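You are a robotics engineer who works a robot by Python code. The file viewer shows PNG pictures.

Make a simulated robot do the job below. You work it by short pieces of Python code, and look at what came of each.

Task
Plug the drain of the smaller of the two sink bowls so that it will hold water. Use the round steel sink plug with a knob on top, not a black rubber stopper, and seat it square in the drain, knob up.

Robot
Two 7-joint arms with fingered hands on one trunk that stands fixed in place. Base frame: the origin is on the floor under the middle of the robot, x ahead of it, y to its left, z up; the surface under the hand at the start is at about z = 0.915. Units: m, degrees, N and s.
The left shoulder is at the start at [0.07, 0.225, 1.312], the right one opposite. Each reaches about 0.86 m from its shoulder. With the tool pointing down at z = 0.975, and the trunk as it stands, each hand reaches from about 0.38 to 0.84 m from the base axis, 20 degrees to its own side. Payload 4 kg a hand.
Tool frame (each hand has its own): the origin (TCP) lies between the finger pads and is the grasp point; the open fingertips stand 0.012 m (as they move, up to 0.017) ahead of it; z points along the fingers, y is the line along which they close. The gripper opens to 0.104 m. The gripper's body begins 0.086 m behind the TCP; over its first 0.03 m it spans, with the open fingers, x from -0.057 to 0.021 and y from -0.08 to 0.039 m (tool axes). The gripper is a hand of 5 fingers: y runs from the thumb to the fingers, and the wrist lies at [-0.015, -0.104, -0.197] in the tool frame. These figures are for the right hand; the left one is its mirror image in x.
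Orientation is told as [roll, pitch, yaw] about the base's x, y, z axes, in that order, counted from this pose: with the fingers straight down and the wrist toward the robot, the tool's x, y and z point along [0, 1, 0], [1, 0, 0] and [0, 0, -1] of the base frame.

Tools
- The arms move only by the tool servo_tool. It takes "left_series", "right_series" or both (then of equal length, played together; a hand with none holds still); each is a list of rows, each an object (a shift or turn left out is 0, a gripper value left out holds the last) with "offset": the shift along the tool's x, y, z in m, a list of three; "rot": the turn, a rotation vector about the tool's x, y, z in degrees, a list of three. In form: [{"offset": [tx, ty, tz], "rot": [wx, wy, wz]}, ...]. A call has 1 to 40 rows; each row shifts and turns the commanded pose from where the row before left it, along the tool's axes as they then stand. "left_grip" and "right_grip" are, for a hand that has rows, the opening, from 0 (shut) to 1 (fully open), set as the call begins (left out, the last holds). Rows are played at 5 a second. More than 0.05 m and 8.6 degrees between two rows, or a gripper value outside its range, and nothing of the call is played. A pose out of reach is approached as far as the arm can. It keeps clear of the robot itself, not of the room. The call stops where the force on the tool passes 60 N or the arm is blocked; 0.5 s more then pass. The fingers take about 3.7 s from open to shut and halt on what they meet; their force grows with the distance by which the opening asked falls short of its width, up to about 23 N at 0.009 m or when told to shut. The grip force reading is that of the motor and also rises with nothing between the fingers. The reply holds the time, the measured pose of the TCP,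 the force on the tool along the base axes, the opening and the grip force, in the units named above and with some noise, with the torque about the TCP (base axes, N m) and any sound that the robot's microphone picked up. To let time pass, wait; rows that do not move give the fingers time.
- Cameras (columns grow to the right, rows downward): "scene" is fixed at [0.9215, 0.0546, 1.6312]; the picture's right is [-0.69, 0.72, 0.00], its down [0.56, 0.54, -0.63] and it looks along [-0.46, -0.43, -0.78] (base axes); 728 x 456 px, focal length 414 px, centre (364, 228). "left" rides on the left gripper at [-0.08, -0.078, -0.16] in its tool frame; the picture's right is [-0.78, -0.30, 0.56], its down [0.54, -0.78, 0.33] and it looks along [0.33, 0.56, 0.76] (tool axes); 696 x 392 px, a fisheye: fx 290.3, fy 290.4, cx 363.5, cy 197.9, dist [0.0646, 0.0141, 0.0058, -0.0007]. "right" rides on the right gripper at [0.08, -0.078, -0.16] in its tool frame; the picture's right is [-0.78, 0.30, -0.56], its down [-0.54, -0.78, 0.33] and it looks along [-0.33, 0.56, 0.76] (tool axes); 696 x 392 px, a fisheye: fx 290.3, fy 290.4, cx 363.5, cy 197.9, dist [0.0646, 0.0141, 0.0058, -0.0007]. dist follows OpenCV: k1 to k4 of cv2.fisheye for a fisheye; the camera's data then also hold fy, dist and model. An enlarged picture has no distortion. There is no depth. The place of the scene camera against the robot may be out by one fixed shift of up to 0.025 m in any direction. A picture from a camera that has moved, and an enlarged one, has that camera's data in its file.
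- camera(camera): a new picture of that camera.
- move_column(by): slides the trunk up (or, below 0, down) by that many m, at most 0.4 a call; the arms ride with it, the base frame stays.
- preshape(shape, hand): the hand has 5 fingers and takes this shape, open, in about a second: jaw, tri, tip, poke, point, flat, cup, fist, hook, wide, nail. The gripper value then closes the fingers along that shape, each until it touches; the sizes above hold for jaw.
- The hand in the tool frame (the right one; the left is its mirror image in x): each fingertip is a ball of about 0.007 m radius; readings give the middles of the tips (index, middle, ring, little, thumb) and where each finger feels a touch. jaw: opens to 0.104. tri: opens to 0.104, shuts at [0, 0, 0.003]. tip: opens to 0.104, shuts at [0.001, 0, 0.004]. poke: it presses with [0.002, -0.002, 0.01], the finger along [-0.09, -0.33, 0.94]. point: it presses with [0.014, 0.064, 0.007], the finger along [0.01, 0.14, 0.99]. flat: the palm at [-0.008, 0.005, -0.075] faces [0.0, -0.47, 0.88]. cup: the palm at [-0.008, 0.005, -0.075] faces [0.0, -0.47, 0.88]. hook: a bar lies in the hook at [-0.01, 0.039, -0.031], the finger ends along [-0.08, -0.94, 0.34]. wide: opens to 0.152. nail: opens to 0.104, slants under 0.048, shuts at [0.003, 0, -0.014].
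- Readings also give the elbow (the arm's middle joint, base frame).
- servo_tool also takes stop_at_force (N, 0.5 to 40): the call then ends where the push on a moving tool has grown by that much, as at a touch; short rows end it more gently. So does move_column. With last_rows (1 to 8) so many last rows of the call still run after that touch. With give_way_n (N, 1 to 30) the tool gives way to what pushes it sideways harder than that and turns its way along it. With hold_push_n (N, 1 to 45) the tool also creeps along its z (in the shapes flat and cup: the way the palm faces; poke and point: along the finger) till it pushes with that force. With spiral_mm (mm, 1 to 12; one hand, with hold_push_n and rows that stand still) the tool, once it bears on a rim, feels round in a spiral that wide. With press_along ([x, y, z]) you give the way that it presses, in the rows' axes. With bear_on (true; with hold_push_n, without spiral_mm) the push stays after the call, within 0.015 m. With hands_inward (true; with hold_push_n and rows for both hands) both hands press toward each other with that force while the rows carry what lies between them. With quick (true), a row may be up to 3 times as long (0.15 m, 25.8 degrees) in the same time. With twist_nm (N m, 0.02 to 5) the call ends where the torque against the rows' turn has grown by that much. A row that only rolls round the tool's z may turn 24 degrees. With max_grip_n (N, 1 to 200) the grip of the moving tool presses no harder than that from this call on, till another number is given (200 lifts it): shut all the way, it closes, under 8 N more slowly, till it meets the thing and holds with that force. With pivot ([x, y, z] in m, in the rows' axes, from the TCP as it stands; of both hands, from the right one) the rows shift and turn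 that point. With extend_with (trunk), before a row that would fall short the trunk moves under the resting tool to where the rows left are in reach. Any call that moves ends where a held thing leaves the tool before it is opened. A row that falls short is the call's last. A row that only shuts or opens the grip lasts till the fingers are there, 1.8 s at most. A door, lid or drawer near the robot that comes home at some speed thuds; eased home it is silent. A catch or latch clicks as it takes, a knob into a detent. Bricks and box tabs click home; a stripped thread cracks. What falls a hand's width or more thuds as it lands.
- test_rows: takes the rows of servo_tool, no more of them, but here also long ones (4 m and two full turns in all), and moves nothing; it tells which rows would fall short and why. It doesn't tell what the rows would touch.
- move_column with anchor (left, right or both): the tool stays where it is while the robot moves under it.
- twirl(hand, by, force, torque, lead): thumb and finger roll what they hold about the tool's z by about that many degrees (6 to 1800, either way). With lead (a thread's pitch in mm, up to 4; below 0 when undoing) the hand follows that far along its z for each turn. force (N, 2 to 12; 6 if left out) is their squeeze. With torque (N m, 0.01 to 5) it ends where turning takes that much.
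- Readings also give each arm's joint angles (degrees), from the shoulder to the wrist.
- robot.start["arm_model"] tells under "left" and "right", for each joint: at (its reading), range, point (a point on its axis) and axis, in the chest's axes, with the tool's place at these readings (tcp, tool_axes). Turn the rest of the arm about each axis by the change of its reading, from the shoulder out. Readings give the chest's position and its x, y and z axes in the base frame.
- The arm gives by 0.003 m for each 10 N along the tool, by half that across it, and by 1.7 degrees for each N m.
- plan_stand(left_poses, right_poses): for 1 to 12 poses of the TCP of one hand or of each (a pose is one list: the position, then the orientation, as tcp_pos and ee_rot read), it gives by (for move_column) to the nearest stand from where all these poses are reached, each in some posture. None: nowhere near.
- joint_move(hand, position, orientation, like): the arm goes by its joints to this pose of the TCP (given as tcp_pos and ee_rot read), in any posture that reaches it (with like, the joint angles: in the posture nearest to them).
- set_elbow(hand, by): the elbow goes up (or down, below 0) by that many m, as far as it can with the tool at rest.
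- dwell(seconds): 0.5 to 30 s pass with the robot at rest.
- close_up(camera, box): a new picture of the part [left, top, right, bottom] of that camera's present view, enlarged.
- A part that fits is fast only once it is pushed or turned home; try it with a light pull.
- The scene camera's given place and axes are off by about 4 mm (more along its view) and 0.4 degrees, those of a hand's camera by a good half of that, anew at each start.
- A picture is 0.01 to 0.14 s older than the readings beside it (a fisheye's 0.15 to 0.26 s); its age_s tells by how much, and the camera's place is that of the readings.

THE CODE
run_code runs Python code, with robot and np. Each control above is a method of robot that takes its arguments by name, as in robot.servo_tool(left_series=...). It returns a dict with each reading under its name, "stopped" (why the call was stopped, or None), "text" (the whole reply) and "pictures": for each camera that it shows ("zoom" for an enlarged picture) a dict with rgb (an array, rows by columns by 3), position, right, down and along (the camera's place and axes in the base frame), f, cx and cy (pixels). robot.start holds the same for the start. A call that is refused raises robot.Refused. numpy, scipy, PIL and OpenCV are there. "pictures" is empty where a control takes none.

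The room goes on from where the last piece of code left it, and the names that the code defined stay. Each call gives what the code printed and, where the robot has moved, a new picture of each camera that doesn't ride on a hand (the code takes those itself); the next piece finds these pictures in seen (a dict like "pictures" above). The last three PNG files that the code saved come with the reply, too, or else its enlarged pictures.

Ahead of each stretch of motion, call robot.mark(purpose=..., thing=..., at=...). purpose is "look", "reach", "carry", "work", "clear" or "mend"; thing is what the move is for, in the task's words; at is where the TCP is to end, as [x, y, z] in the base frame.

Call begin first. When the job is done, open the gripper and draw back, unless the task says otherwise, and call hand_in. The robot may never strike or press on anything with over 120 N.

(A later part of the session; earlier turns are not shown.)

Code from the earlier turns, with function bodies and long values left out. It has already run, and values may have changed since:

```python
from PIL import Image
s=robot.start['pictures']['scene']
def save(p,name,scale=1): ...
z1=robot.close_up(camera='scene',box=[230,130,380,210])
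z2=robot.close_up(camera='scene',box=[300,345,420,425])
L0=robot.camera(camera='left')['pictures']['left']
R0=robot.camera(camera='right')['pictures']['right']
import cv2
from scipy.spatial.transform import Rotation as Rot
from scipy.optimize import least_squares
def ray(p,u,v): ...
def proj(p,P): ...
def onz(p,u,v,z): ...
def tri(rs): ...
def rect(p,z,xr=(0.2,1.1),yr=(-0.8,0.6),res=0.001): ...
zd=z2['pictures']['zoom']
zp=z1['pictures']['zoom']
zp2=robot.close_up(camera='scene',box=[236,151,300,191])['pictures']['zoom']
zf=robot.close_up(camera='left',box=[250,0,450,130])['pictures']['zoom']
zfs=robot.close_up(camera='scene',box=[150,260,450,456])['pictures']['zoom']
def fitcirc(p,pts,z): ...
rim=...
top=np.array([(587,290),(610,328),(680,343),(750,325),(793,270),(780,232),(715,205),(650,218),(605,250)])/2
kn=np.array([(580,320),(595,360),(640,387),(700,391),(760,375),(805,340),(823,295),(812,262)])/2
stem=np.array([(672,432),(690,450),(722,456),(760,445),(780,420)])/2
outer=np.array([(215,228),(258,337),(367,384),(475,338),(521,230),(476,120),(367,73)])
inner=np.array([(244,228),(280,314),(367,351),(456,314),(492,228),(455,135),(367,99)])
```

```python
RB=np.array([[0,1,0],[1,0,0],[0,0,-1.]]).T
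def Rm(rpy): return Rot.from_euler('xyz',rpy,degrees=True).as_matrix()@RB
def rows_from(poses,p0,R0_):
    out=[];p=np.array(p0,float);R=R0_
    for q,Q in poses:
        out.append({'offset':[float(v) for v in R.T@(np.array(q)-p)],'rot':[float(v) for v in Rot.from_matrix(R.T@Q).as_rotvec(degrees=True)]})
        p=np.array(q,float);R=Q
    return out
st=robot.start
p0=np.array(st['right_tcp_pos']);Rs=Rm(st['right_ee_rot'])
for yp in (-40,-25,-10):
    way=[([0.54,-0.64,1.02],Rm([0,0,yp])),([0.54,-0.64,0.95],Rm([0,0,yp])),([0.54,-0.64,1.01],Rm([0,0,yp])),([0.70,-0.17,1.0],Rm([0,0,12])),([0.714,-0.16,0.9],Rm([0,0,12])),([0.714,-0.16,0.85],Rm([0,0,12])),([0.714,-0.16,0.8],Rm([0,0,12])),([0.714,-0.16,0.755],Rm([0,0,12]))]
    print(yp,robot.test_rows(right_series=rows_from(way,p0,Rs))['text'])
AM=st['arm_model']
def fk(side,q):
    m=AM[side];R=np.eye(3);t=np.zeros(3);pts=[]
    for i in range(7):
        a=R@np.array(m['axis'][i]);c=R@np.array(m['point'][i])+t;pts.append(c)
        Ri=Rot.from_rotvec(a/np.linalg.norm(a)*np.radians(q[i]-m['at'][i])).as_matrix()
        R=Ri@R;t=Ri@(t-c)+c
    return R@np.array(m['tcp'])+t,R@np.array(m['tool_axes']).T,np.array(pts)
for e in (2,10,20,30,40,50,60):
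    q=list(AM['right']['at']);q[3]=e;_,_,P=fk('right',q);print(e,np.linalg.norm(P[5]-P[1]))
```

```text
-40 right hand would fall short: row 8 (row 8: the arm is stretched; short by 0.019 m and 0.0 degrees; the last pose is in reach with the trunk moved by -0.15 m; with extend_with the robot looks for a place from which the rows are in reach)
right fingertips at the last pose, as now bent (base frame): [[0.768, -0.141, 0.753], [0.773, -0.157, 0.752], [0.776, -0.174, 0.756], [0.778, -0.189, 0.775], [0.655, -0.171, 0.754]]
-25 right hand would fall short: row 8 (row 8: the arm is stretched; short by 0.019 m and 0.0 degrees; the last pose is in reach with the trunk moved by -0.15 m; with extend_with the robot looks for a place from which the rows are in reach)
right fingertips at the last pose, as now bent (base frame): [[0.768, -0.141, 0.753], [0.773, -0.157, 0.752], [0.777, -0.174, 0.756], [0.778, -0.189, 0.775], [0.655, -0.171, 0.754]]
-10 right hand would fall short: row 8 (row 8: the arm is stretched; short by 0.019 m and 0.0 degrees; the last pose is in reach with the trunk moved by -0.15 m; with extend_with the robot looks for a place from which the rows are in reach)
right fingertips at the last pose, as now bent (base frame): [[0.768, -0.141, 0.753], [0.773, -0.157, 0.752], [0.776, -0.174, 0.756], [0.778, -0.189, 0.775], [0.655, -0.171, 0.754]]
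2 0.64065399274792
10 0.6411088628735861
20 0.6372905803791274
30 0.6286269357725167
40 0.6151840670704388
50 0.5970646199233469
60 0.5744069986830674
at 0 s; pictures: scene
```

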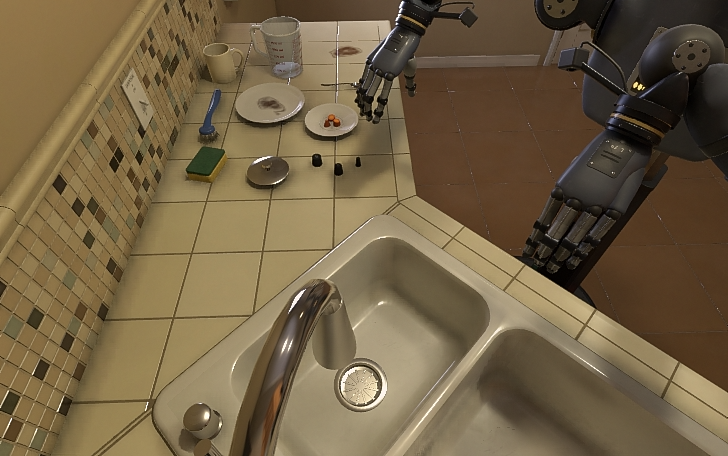

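```python
from scipy.spatial.transform import Slerp
from scipy.interpolate import CubicSpline
cmd={'p':p0.copy(),'R':Rs.copy()}
def ease(t): return 0.5-0.5*np.cos(np.pi*t)
def bez(ctrl,n=400):
    from math import comb
    c=np.array(ctrl,float);k=len(c)-1;t=np.linspace(0,1,n)[:,None]
    return sum(comb(k,i)*t**i*(1-t)**(k-i)*c[i] for i in range(k+1))
def path(ctrl,Rend,n):
    B=bez([cmd['p']]+list(ctrl));L=np.r_[0,np.cumsum(np.linalg.norm(np.diff(B,axis=0),axis=1))]
    sl=Slerp([0,1],Rot.from_matrix([cmd['R'],Rend]))
    out=[]
    for i in range(1,n+1):
        e=min(1,ease(i/n));out.append((np.array([np.interp(e*L[-1],L,B[:,j]) for j in range(3)]),sl(e).as_matrix()))
    return out
def show(r):
    print('stopped',r['stopped'])
    print('\n'.join(l for l in r['text'].split('\n') if not l.startswith('left_') or l.startswith('left_tcp') or l.startswith('left_elbow')))
def go(ctrl,Rend,n,**kw):
    global last
    ps=path(ctrl,Rend,n);rows=rows_from(ps,cmd['p'],cmd['R'])
    r=robot.servo_tool(right_series=rows,**kw);last=r
    if r['stopped']: cmd['p']=np.array(r['right_tcp_pos']);cmd['R']=Rm(r['right_ee_rot'])
    else: cmd['p'],cmd['R']=ps[-1]
    show(r);return r
robot.mark(purpose='reach',thing='steel sink plug',at=[0.541,-0.637,0.95])
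r=robot.preshape(shape='tri',hand='right');show(r)
r=go([[0.50,-0.585,1.11],[0.541,-0.635,1.015]],Rm([0,0,-15]),13,right_grip=0.5)
R1=robot.camera(camera='right')['pictures']['right'];save(R1,'R1.png',2)
print(proj(R1,[0.541,-0.637,0.95]))
```

```text
stopped None
time_s: 0.9
left_tcp_pos: [0.4986, -0.0009, 1.2079]
left_elbow: [0.3901, 0.293, 1.2706]
right_tcp_pos: [0.3622, -0.3987, 1.1432]
right_ee_rot: [-0.1, 0.1, 0.0]
right_wrist_force: [-0.7, -0.1, 0.4]
right_wrist_torque: [-0.02, -0.03, 0.01]
right_opening: 0.1022
right_finger_force: 0.1
right_shape: tri
right_fingertips: [[0.0085, 0.0586, 0.0027], [-0.0095, 0.0585, 0.0037], [-0.0254, -0.0074, -0.0496], [-0.0362, -0.0098, -0.0567], [0.0003, -0.0592, 0.002]]
right_joint angles: [11.3, 140.7, -38.7, 138.1, 73.9, -10.5, 54.1]
right_elbow: [0.0377, -0.4412, 1.5603]
trunk travel left (down, up): [-0.807, 0.133]
chest position: [-0.0004, -0.0004, 1.3116]
chest axes: [[1.0, 0.0, -0.0001], [0.0, 1.0, 0.0001], [0.0001, -0.0001, 1.0]]
stopped None
time_s: 4.0
left_tcp_pos: [0.4988, -0.0011, 1.2078]
left_elbow: [0.3901, 0.293, 1.2706]
right_tcp_pos: [0.5409, -0.6346, 1.0157]
right_ee_rot: [0.1, 0.2, -14.6]
right_wrist_force: [0.2, -0.2, -0.3]
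right_wrist_torque: [-0.01, 0.0, 0.0]
right_opening: 0.0512
right_finger_force: 0.1
right_shape: tri
right_fingertips: [[0.0091, 0.0332, 0.0041], [-0.009, 0.0325, 0.0039], [-0.0246, -0.0077, -0.0539], [-0.0362, -0.0082, -0.0617], [0.0002, -0.0336, 0.0035]]
right_joint angles: [-56.8, 109.2, 20.5, 69.3, 117.0, -23.1, -1.1]
right_elbow: [0.1774, -0.5341, 1.3596]
right joints allow a turn about the tool's z of: [0.0, 0.0]
trunk travel left (down, up): [-0.807, 0.133]
chest position: [-0.0004, -0.0005, 1.3114]
chest axes: [[1.0, 0.0, -0.0001], [0.0, 1.0, 0.0002], [0.0001, -0.0002, 1.0]]
[320.8449483  264.30612098]
at 4 s; pictures: scene, R1.png
```

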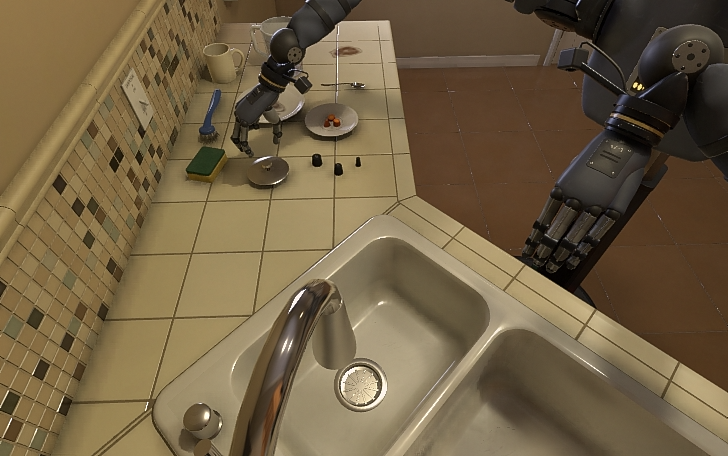

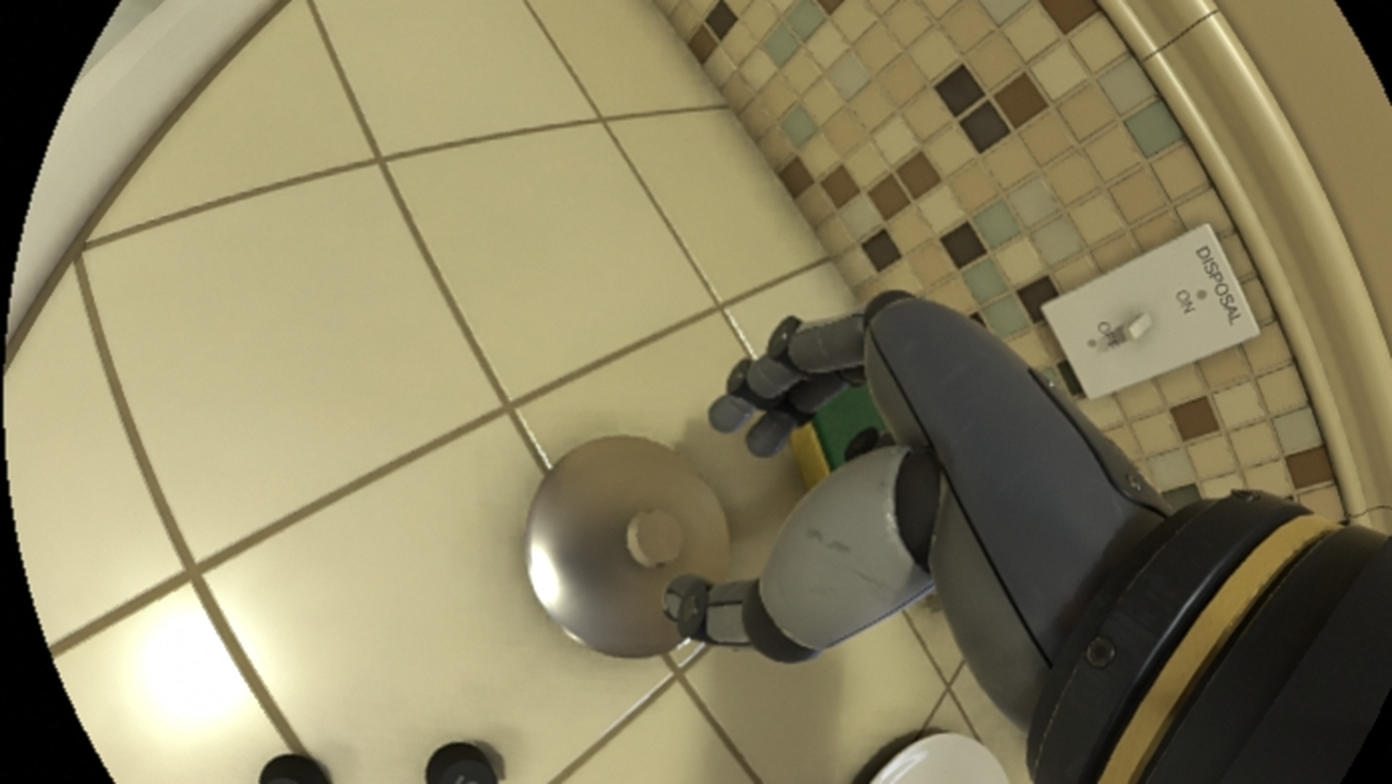

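```python
zr=robot.close_up(camera='right',box=[250,185,410,345])['pictures']['zoom'];save(zr,'zr.png',2)
zs=robot.close_up(camera='scene',box=[205,115,325,190])['pictures']['zoom'];save(zs,'zs.png',2)
print({k:v for k,v in zr.items() if k!='rgb'})
def tips(r): return np.array(r['right_tcp_pos'])+np.array(r['right_fingertips'])@Rm(r['right_ee_rot']).T
T=tips(last);print(T[[0,1,4]])
print(proj(zr,T[[0,1,4]])*2);print(proj(zs,T[[0,1,4]])*2)
```

```text
{'position': array([ 0.4848, -0.5368,  1.1743]), 'right': array([ 0.0909, -0.8272,  0.5546]), 'down': array([-0.8873, -0.3201, -0.3319]), 'along': array([ 0.4522, -0.4619, -0.763 ]), 'f': 1132.2, 'cx': 498.1, 'cy': 52.5, 'age_s': 0.236}
[[ 0.57530958 -0.63415199  1.01150002]
 [ 0.57007022 -0.65149154  1.01167088]
 [ 0.5084253  -0.62592799  1.01231766]]
[[ 979.68969726  157.66275332]
 [1126.73456721  262.83181039]
 [ 816.00742842  896.55445373]]
[[530.80518976 431.04595289]
 [497.64913072 375.16079932]
 [840.18451517 280.1801527 ]]
at 4 s; pictures: zr.png, zs.png
```

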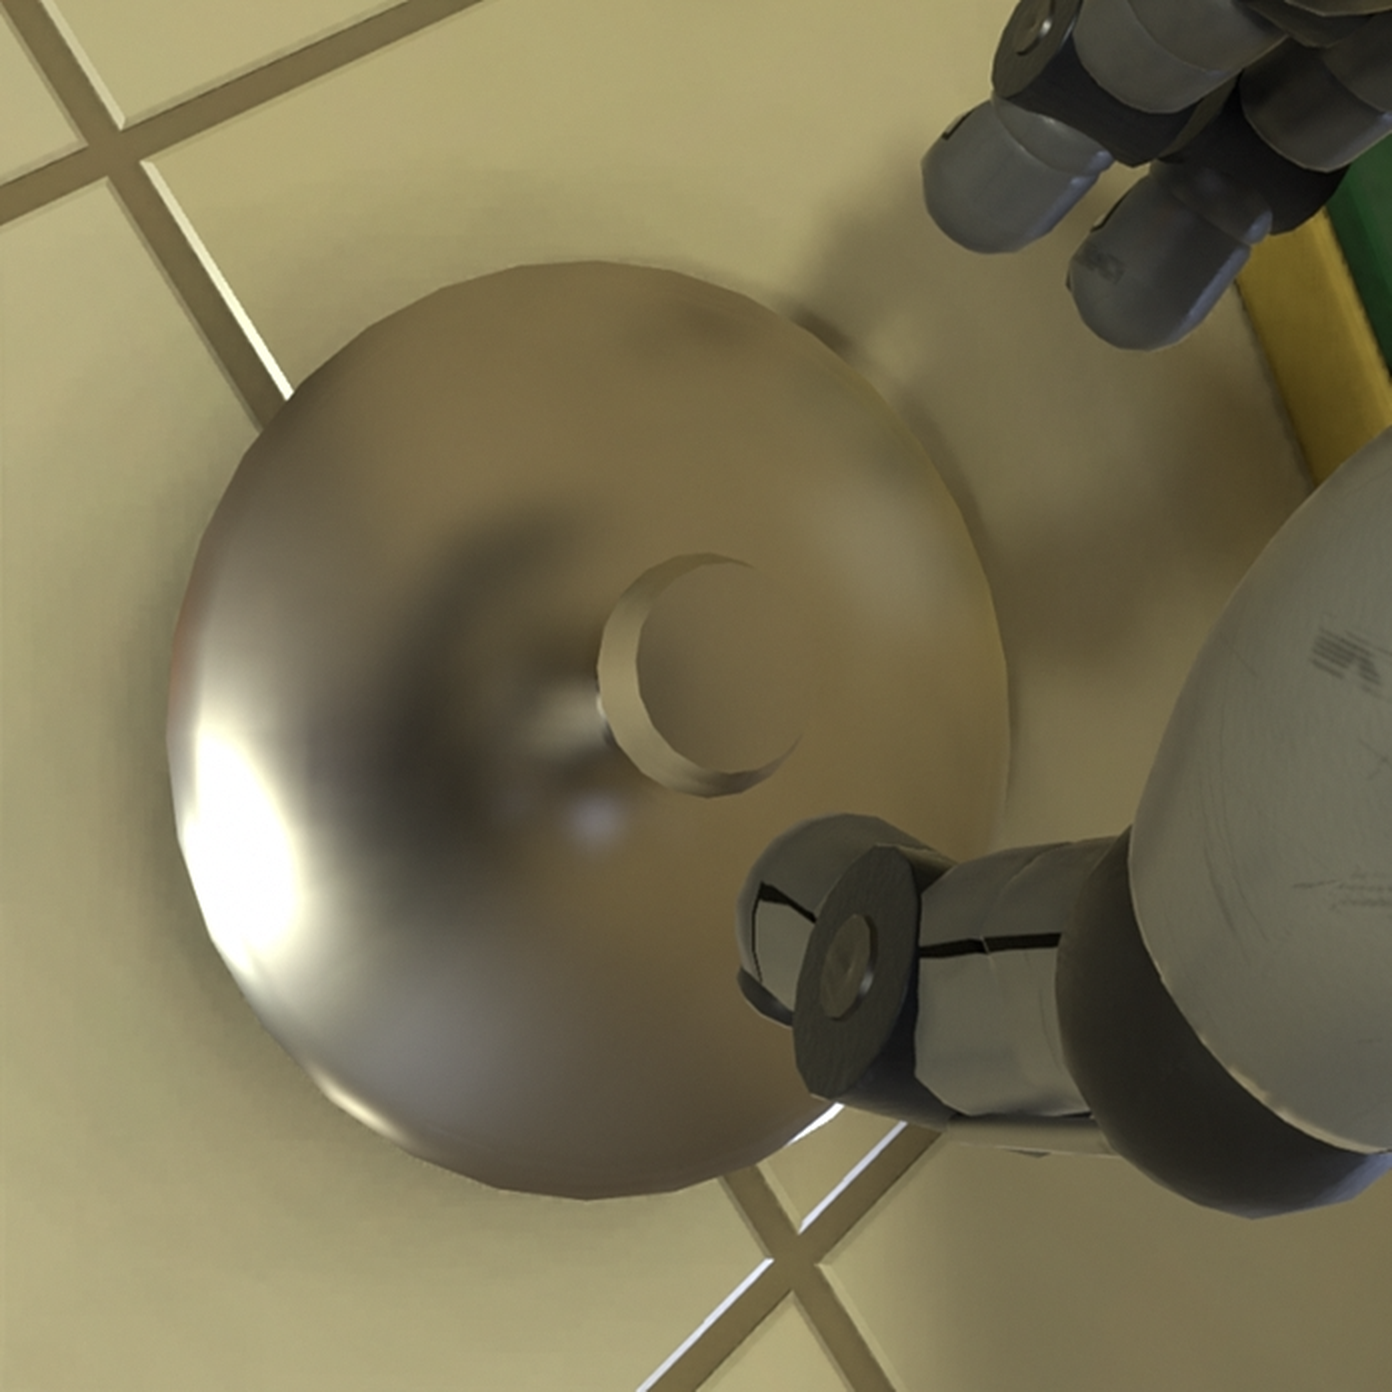

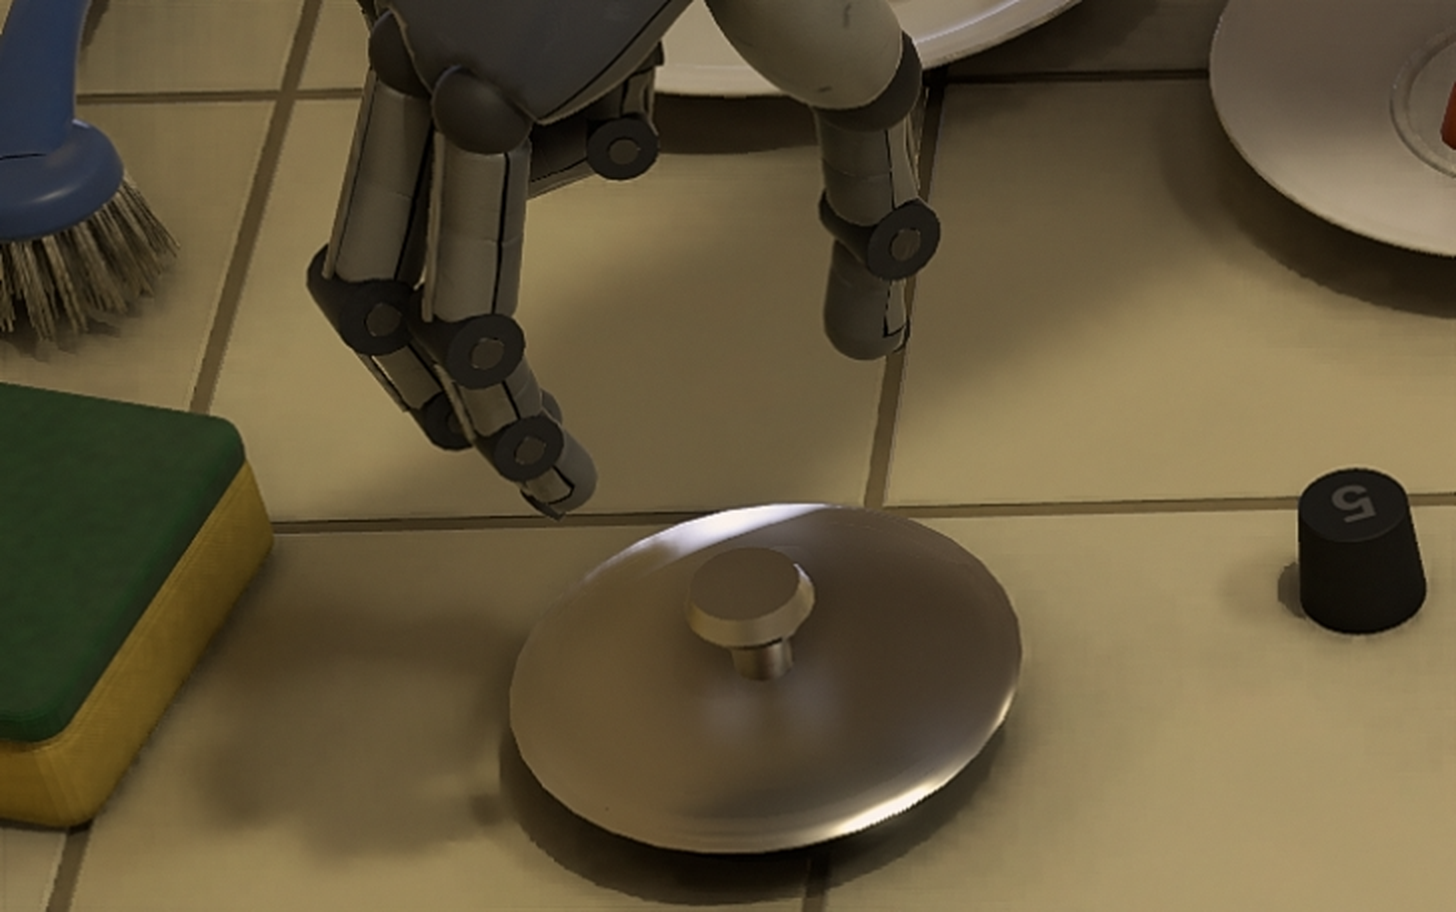

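```python
def shift_fit(p,P,uv):
    A=[];b=[]
    for X,(u,v) in zip(P,uv):
        o,d=ray(p,u,v);M=np.eye(3)-np.outer(d,d);A.append(M);b.append(M@(X-o))
    A.append(0.3*np.eye(3));b.append(np.zeros(3))
    return np.linalg.lstsq(np.vstack(A),np.concatenate(b),rcond=None)[0]
dR=shift_fit(zr,T[[0,1,4]],np.array([(990,185),(1139,283),(835,918)])/2)
dS=shift_fit(zs,T[[0,4]],np.array([(562,482),(863,322)])/2)
print(dR,dS)
def sh(p,d): q=dict(p);q['position']=np.array(p['position'])+d;return q
rimr=np.array([(167,730),(190,580),(262,432),(365,330),(480,277),(595,261),(740,288),(865,375),(960,510),(1005,660),(1008,780),(790,1143),(690,1185),(590,1199),(470,1178),(330,1100),(232,965),(180,835)])/2
knr=np.array([(598,670),(612,610),(650,568),(700,553),(607,730),(650,778),(710,797),(760,783)])/2
topr=np.array([(637,660),(650,605),(685,573),(725,562),(647,715),(680,755),(725,772),(765,766)])/2
for z in (0.922,0.926,0.93,0.934):
    print(z,'rim',fitcirc(sh(zr,dR),rimr,z),fitcirc(sh(zp2,dS),rim,z))
for z in (0.942,0.946,0.95,0.954):
    print(z,'kn',fitcirc(sh(zr,dR),knr,z),fitcirc(sh(zp2,dS),kn,z))
for z in (0.946,0.95,0.954):
    print(z,'top',fitcirc(sh(zr,dR),topr,z),fitcirc(sh(zp2,dS),top,z))
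# counter height from R0/R1 tile crossings
print(tri([ray(R0,750/2,284/2),ray(R1,381/2,159/2)]),tri([ray(R0,677/2,464/2),ray(R1,193/2,574/2)]))
```

```text
[0.00141088 0.00195074 0.00057421] [-0.0003758  -0.00614142  0.00705587]
0.922 rim (array([ 0.5418, -0.6463]), np.float64(0.1079), np.float64(0.0002)) (array([ 0.5329, -0.6508]), np.float64(0.1044), np.float64(0.00026))
0.926 rim (array([ 0.541 , -0.6445]), np.float64(0.1062), np.float64(0.0002)) (array([ 0.5351, -0.6469]), np.float64(0.1038), np.float64(0.00026))
0.93 rim (array([ 0.5401, -0.6428]), np.float64(0.1045), np.float64(0.00019)) (array([ 0.5373, -0.643 ]), np.float64(0.1032), np.float64(0.00026))
0.934 rim (array([ 0.5392, -0.641 ]), np.float64(0.1028), np.float64(0.00019)) (array([ 0.5394, -0.6391]), np.float64(0.1026), np.float64(0.00026))
0.942 kn (array([ 0.5415, -0.6457]), np.float64(0.0268), np.float64(0.00012)) (array([ 0.5333, -0.6503]), np.float64(0.0262), np.float64(0.0001))
0.946 kn (array([ 0.5406, -0.6438]), np.float64(0.0264), np.float64(0.00012)) (array([ 0.5355, -0.6463]), np.float64(0.026), np.float64(0.0001))
0.95 kn (array([ 0.5396, -0.6419]), np.float64(0.0259), np.float64(0.00012)) (array([ 0.5377, -0.6422]), np.float64(0.0259), np.float64(0.0001))
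0.954 kn (array([ 0.5387, -0.64  ]), np.float64(0.0255), np.float64(0.00012)) (array([ 0.54  , -0.6382]), np.float64(0.0257), np.float64(0.0001))
0.946 top (array([ 0.542 , -0.6465]), np.float64(0.0229), np.float64(8e-05)) (array([ 0.5329, -0.6513]), np.float64(0.0219), np.float64(0.00019))
0.95 top (array([ 0.541 , -0.6445]), np.float64(0.0225), np.float64(8e-05)) (array([ 0.5352, -0.6473]), np.float64(0.0218), np.float64(0.00019))
0.954 top (array([ 0.54  , -0.6426]), np.float64(0.0221), np.float64(8e-05)) (array([ 0.5374, -0.6432]), np.float64(0.0217), np.float64(0.00019))
(array([ 0.69729779, -0.46810714,  0.91470993]), [0.0001833097482036375, 0.00018330974820344334]) (array([ 0.48208532, -0.46841125,  0.91722168]), [0.0005994357758517964, 0.0005994357758519614])
at 4 s; pictures: none, as the robot has not moved
```

```python
robot.mark(purpose='reach',thing='knob of the steel sink plug',at=[0.5392,-0.641,0.9535])
r=go([[0.5392,-0.6414,0.99],[0.5392,-0.6414,0.953]],Rm([0,0,-15]),7,right_grip=0.42)
if not r['stopped'] and abs(r['right_wrist_force'][2])<3:
    r=robot.servo_tool(right_series=[{}],right_grip=0.0,max_grip_n=16);last=r;show(r)
zr2=robot.close_up(camera='right',box=[270,160,470,360])['pictures']['zoom'];save(zr2,'zr.png',2)
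zs2=robot.close_up(camera='scene',box=[215,125,325,194])['pictures']['zoom'];save(zs2,'zs.png',2)
```

```text
stopped None
time_s: 5.6
left_tcp_pos: [0.4987, -0.0013, 1.2081]
left_elbow: [0.3901, 0.293, 1.2706]
right_tcp_pos: [0.5384, -0.6392, 0.9614]
right_ee_rot: [0.1, 0.1, -15.1]
right_wrist_force: [0.3, -0.3, -0.2]
right_wrist_torque: [0.0, -0.02, -0.02]
right_opening: 0.0434
right_finger_force: 0.0
right_shape: tri
right_fingertips: [[0.0089, 0.0289, 0.005], [-0.0082, 0.029, 0.0033], [-0.0246, -0.0077, -0.0539], [-0.0365, -0.0074, -0.061], [-0.0002, -0.0298, 0.0031]]
right_joint angles: [-66.4, 117.8, 10.5, 64.4, 162.7, -12.4, -33.8]
right_elbow: [0.2239, -0.5154, 1.3556]
right hand out of reach, approached as far as the arm can: row 6 (row 6: joint 1, 5 at its end (1 is at the shoulder); short by 0.005 m and 0.0 degrees)
right joints allow a turn about the tool's z of: [30.0, 0.0]
trunk travel left (down, up): [-0.807, 0.133]
chest position: [-0.0005, -0.0007, 1.3117]
chest axes: [[1.0, 0.0, 0.0], [0.0, 1.0, 0.0004], [0.0, -0.0004, 1.0]]
stopped None
time_s: 7.7
left_tcp_pos: [0.4989, -0.0011, 1.2077]
left_elbow: [0.3901, 0.293, 1.2706]
right_tcp_pos: [0.5385, -0.6395, 0.9611]
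right_ee_rot: [0.1, 0.1, -15.1]
right_wrist_force: [0.2, 0.2, 0.1]
right_mean force: [-0.01, 0.01, -0.05]
right_wrist_torque: [0.01, 0.0, 0.0]
right_opening: 0.0
right_finger_force: 7.5
right_shape: tri
right_fingertips: [[0.0096, 0.0025, 0.0039], [-0.009, 0.0026, 0.0033], [-0.0254, -0.0068, -0.0557], [-0.0368, -0.0082, -0.0621], [0.0008, -0.0054, 0.0028]]
right_joint angles: [-66.6, 117.7, 10.8, 64.3, 162.5, -12.5, -33.7]
right_elbow: [0.2239, -0.5154, 1.3556]
right joints allow a turn about the tool's z of: [30.0, 0.0]
trunk travel left (down, up): [-0.807, 0.133]
chest position: [-0.0003, -0.0005, 1.3117]
chest axes: [[1.0, 0.0, -0.0002], [0.0, 1.0, 0.0002], [0.0002, -0.0002, 1.0]]
at 8 s; pictures: scene, zr.png, zs.png
```

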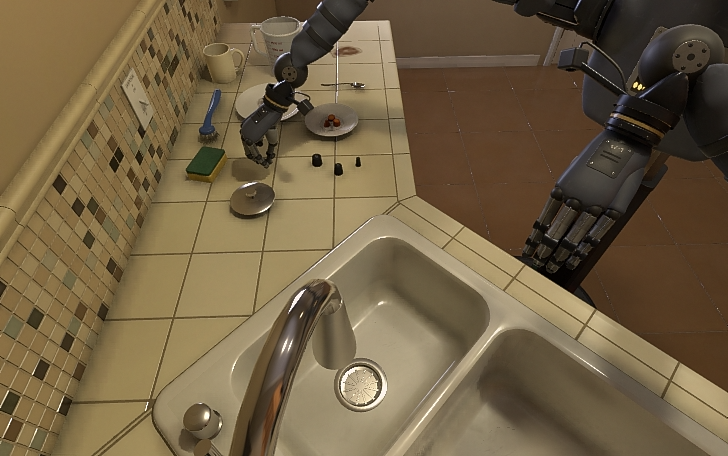

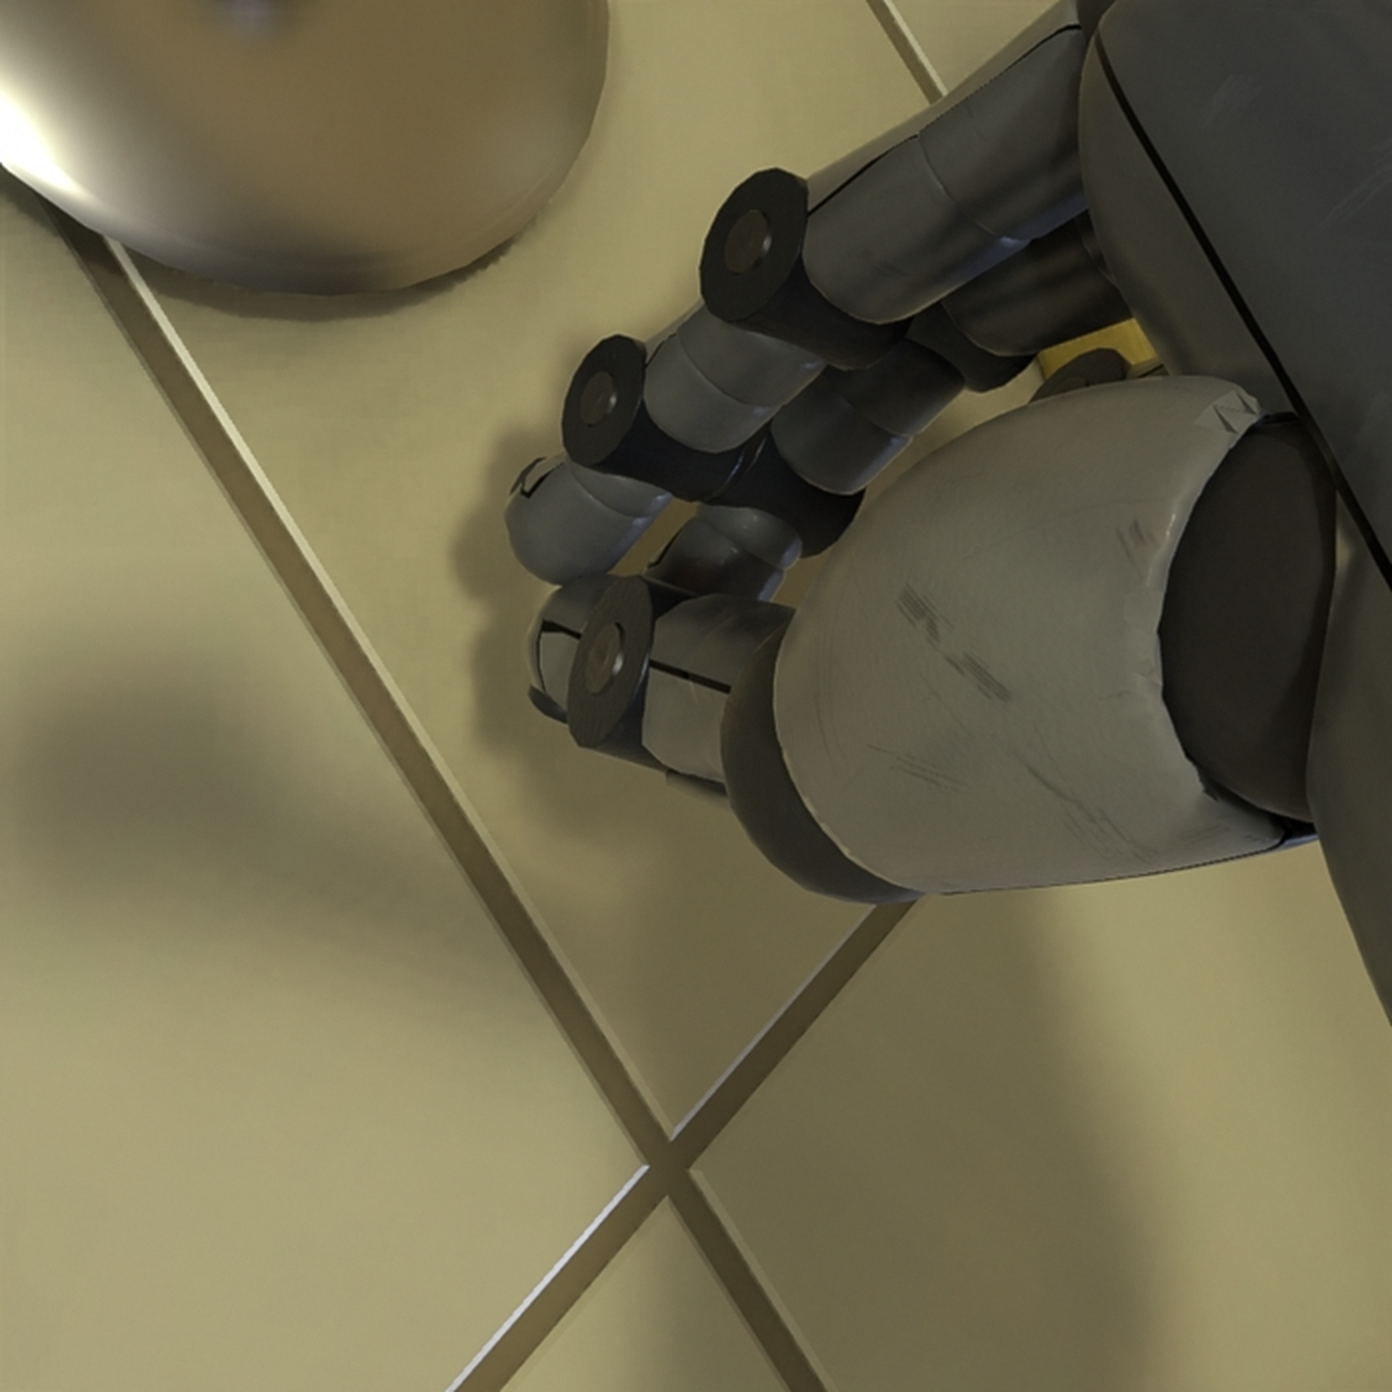

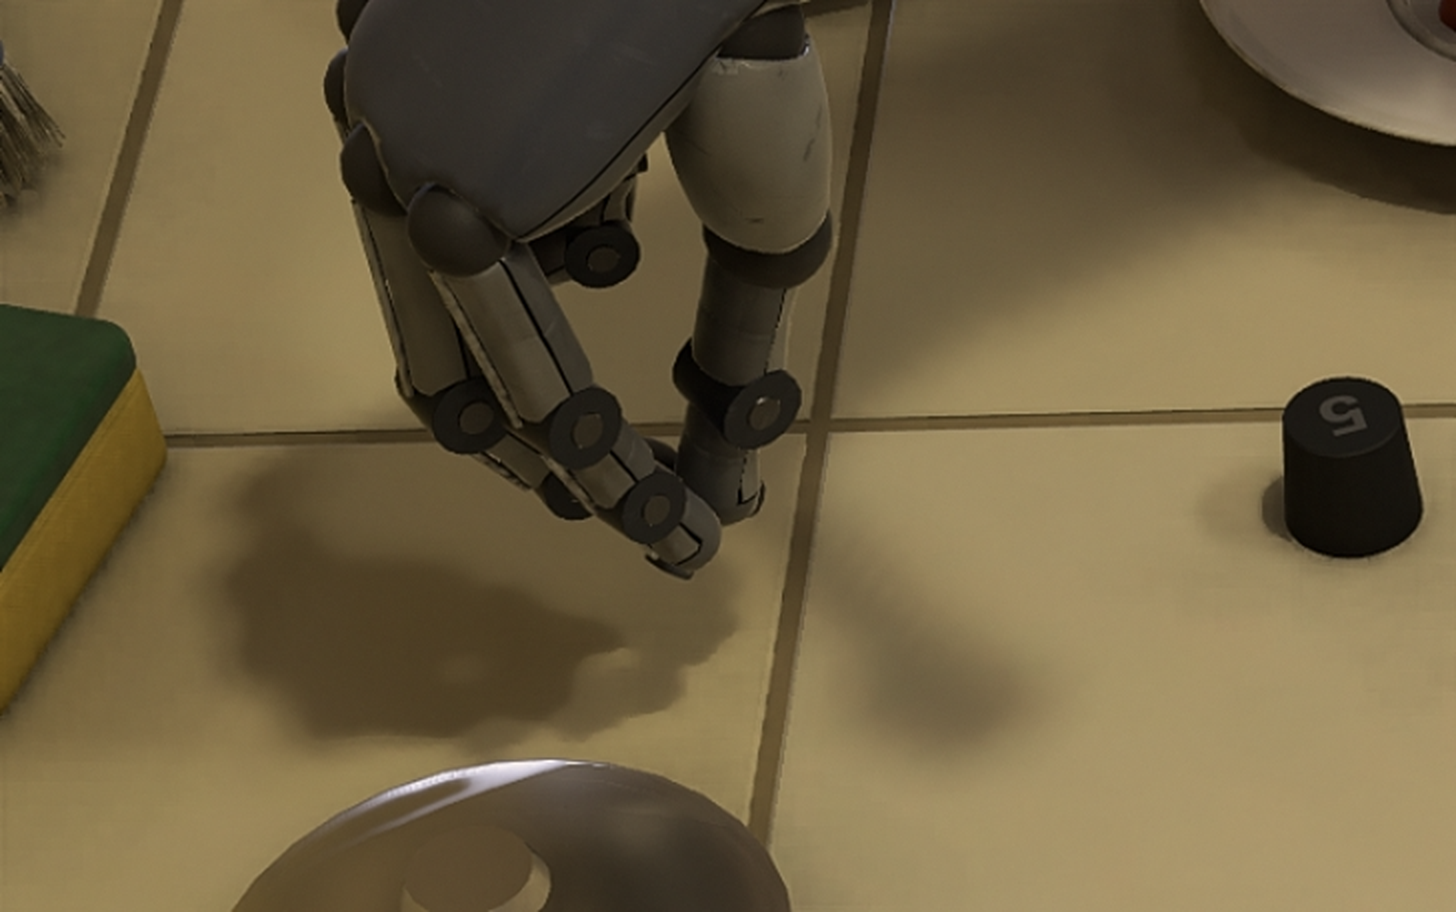

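```python
cmd['p']=np.array(last['right_tcp_pos']);cmd['R']=Rm(last['right_ee_rot'])
R2=robot.camera(camera='right')['pictures']['right'];save(R2,'R2.png',2)
zp3=robot.close_up(camera='scene',box=[216,177,288,222])['pictures']['zoom'];save(zp3,'zp3.png',2)
P=onz(sh(s,dS),252,199,0.933);print(P);u,v=proj(R2,P)
zr3=robot.close_up(camera='right',box=[int(u-80),int(v-80),int(u+80),int(v+80)])['pictures']['zoom'];save(zr3,'zr3.png',2)
print(robot.test_rows(right_series=[{'offset':[0,0,0]}])['text'])
print(tips(last))
rng=np.array(AM['right']['range'])
def ik_family(p,R,cz,q0,js=None):
    out=[]
    q=np.array(q0,float)
    for ez in js:
        def f(x):
            t,Q,Pt=fk('right',x)
            return np.r_[t+[0,0,cz]-p,0.3*Rot.from_matrix(Q.T@R).as_rotvec(),0.3*(Pt[3][2]+cz-ez)]
        o=least_squares(f,q,x_scale=50);q=o.x
        out.append((round(ez,3),q.round(0),(fk('right',q)[2][3]+[0,0,cz]).round(3),round(float(np.sqrt(2*o.cost)),4)))
    return out
qn=last['right_joint angles']
for o in ik_family(cmd['p'],cmd['R'],1.3117,qn,np.arange(1.355,1.09,-0.03)): print(o)
```

```text
[ 0.62499238 -0.59098552  0.933     ]
every row is in reach
right fingertips at the last pose, as now bent (base frame): [[0.543, -0.632, 0.957], [0.538, -0.649, 0.957], [0.525, -0.662, 1.017], [0.521, -0.674, 1.023], [0.532, -0.638, 0.958]]
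[[ 0.54340975 -0.6308744   0.9572124 ]
 [ 0.5386616  -0.64885948  0.95777976]
 [ 0.52538645 -0.6623707   1.01676737]
 [ 0.52107288 -0.67302605  1.02314989]
 [ 0.53349142 -0.63731491  0.95831083]]
(np.float64(1.355), array([-67., 117.,  12.,  64., 161., -13., -33.]), array([ 0.221, -0.516,  1.355]), 0.0)
(np.float64(1.325), array([-76., 109.,  35.,  64., 120., -19.,  -5.]), array([ 0.189, -0.533,  1.325]), 0.0)
(np.float64(1.295), array([-95., 105.,  65.,  64., 102., -26.,   2.]), array([ 0.169, -0.54 ,  1.295]), 0.0)
(np.float64(1.265), array([-121.,  104.,  101.,   64.,   90.,  -33.,    3.]), array([ 0.155, -0.541,  1.265]), 0.0)
(np.float64(1.235), array([-142.,  106.,  131.,   64.,   81.,  -39.,    2.]), array([ 0.147, -0.537,  1.235]), 0.0)
(np.float64(1.205), array([-153.,  111.,  153.,   64.,   73.,  -46.,   -0.]), array([ 0.143, -0.529,  1.205]), 0.0)
(np.float64(1.175), array([-159.,  117.,  168.,   64.,   65.,  -52.,   -3.]), array([ 0.144, -0.516,  1.175]), 0.0)
(np.float64(1.145), array([-160.,  124.,  181.,   64.,   56.,  -58.,   -8.]), array([ 0.152, -0.498,  1.145]), 0.0)
(np.float64(1.115), array([-158.,  132.,  193.,   64.,   45.,  -65.,  -14.]), array([ 0.169, -0.471,  1.115]), 0.0)
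at 8 s; pictures: scene, R2.png, zp3.png, zr3.png
```

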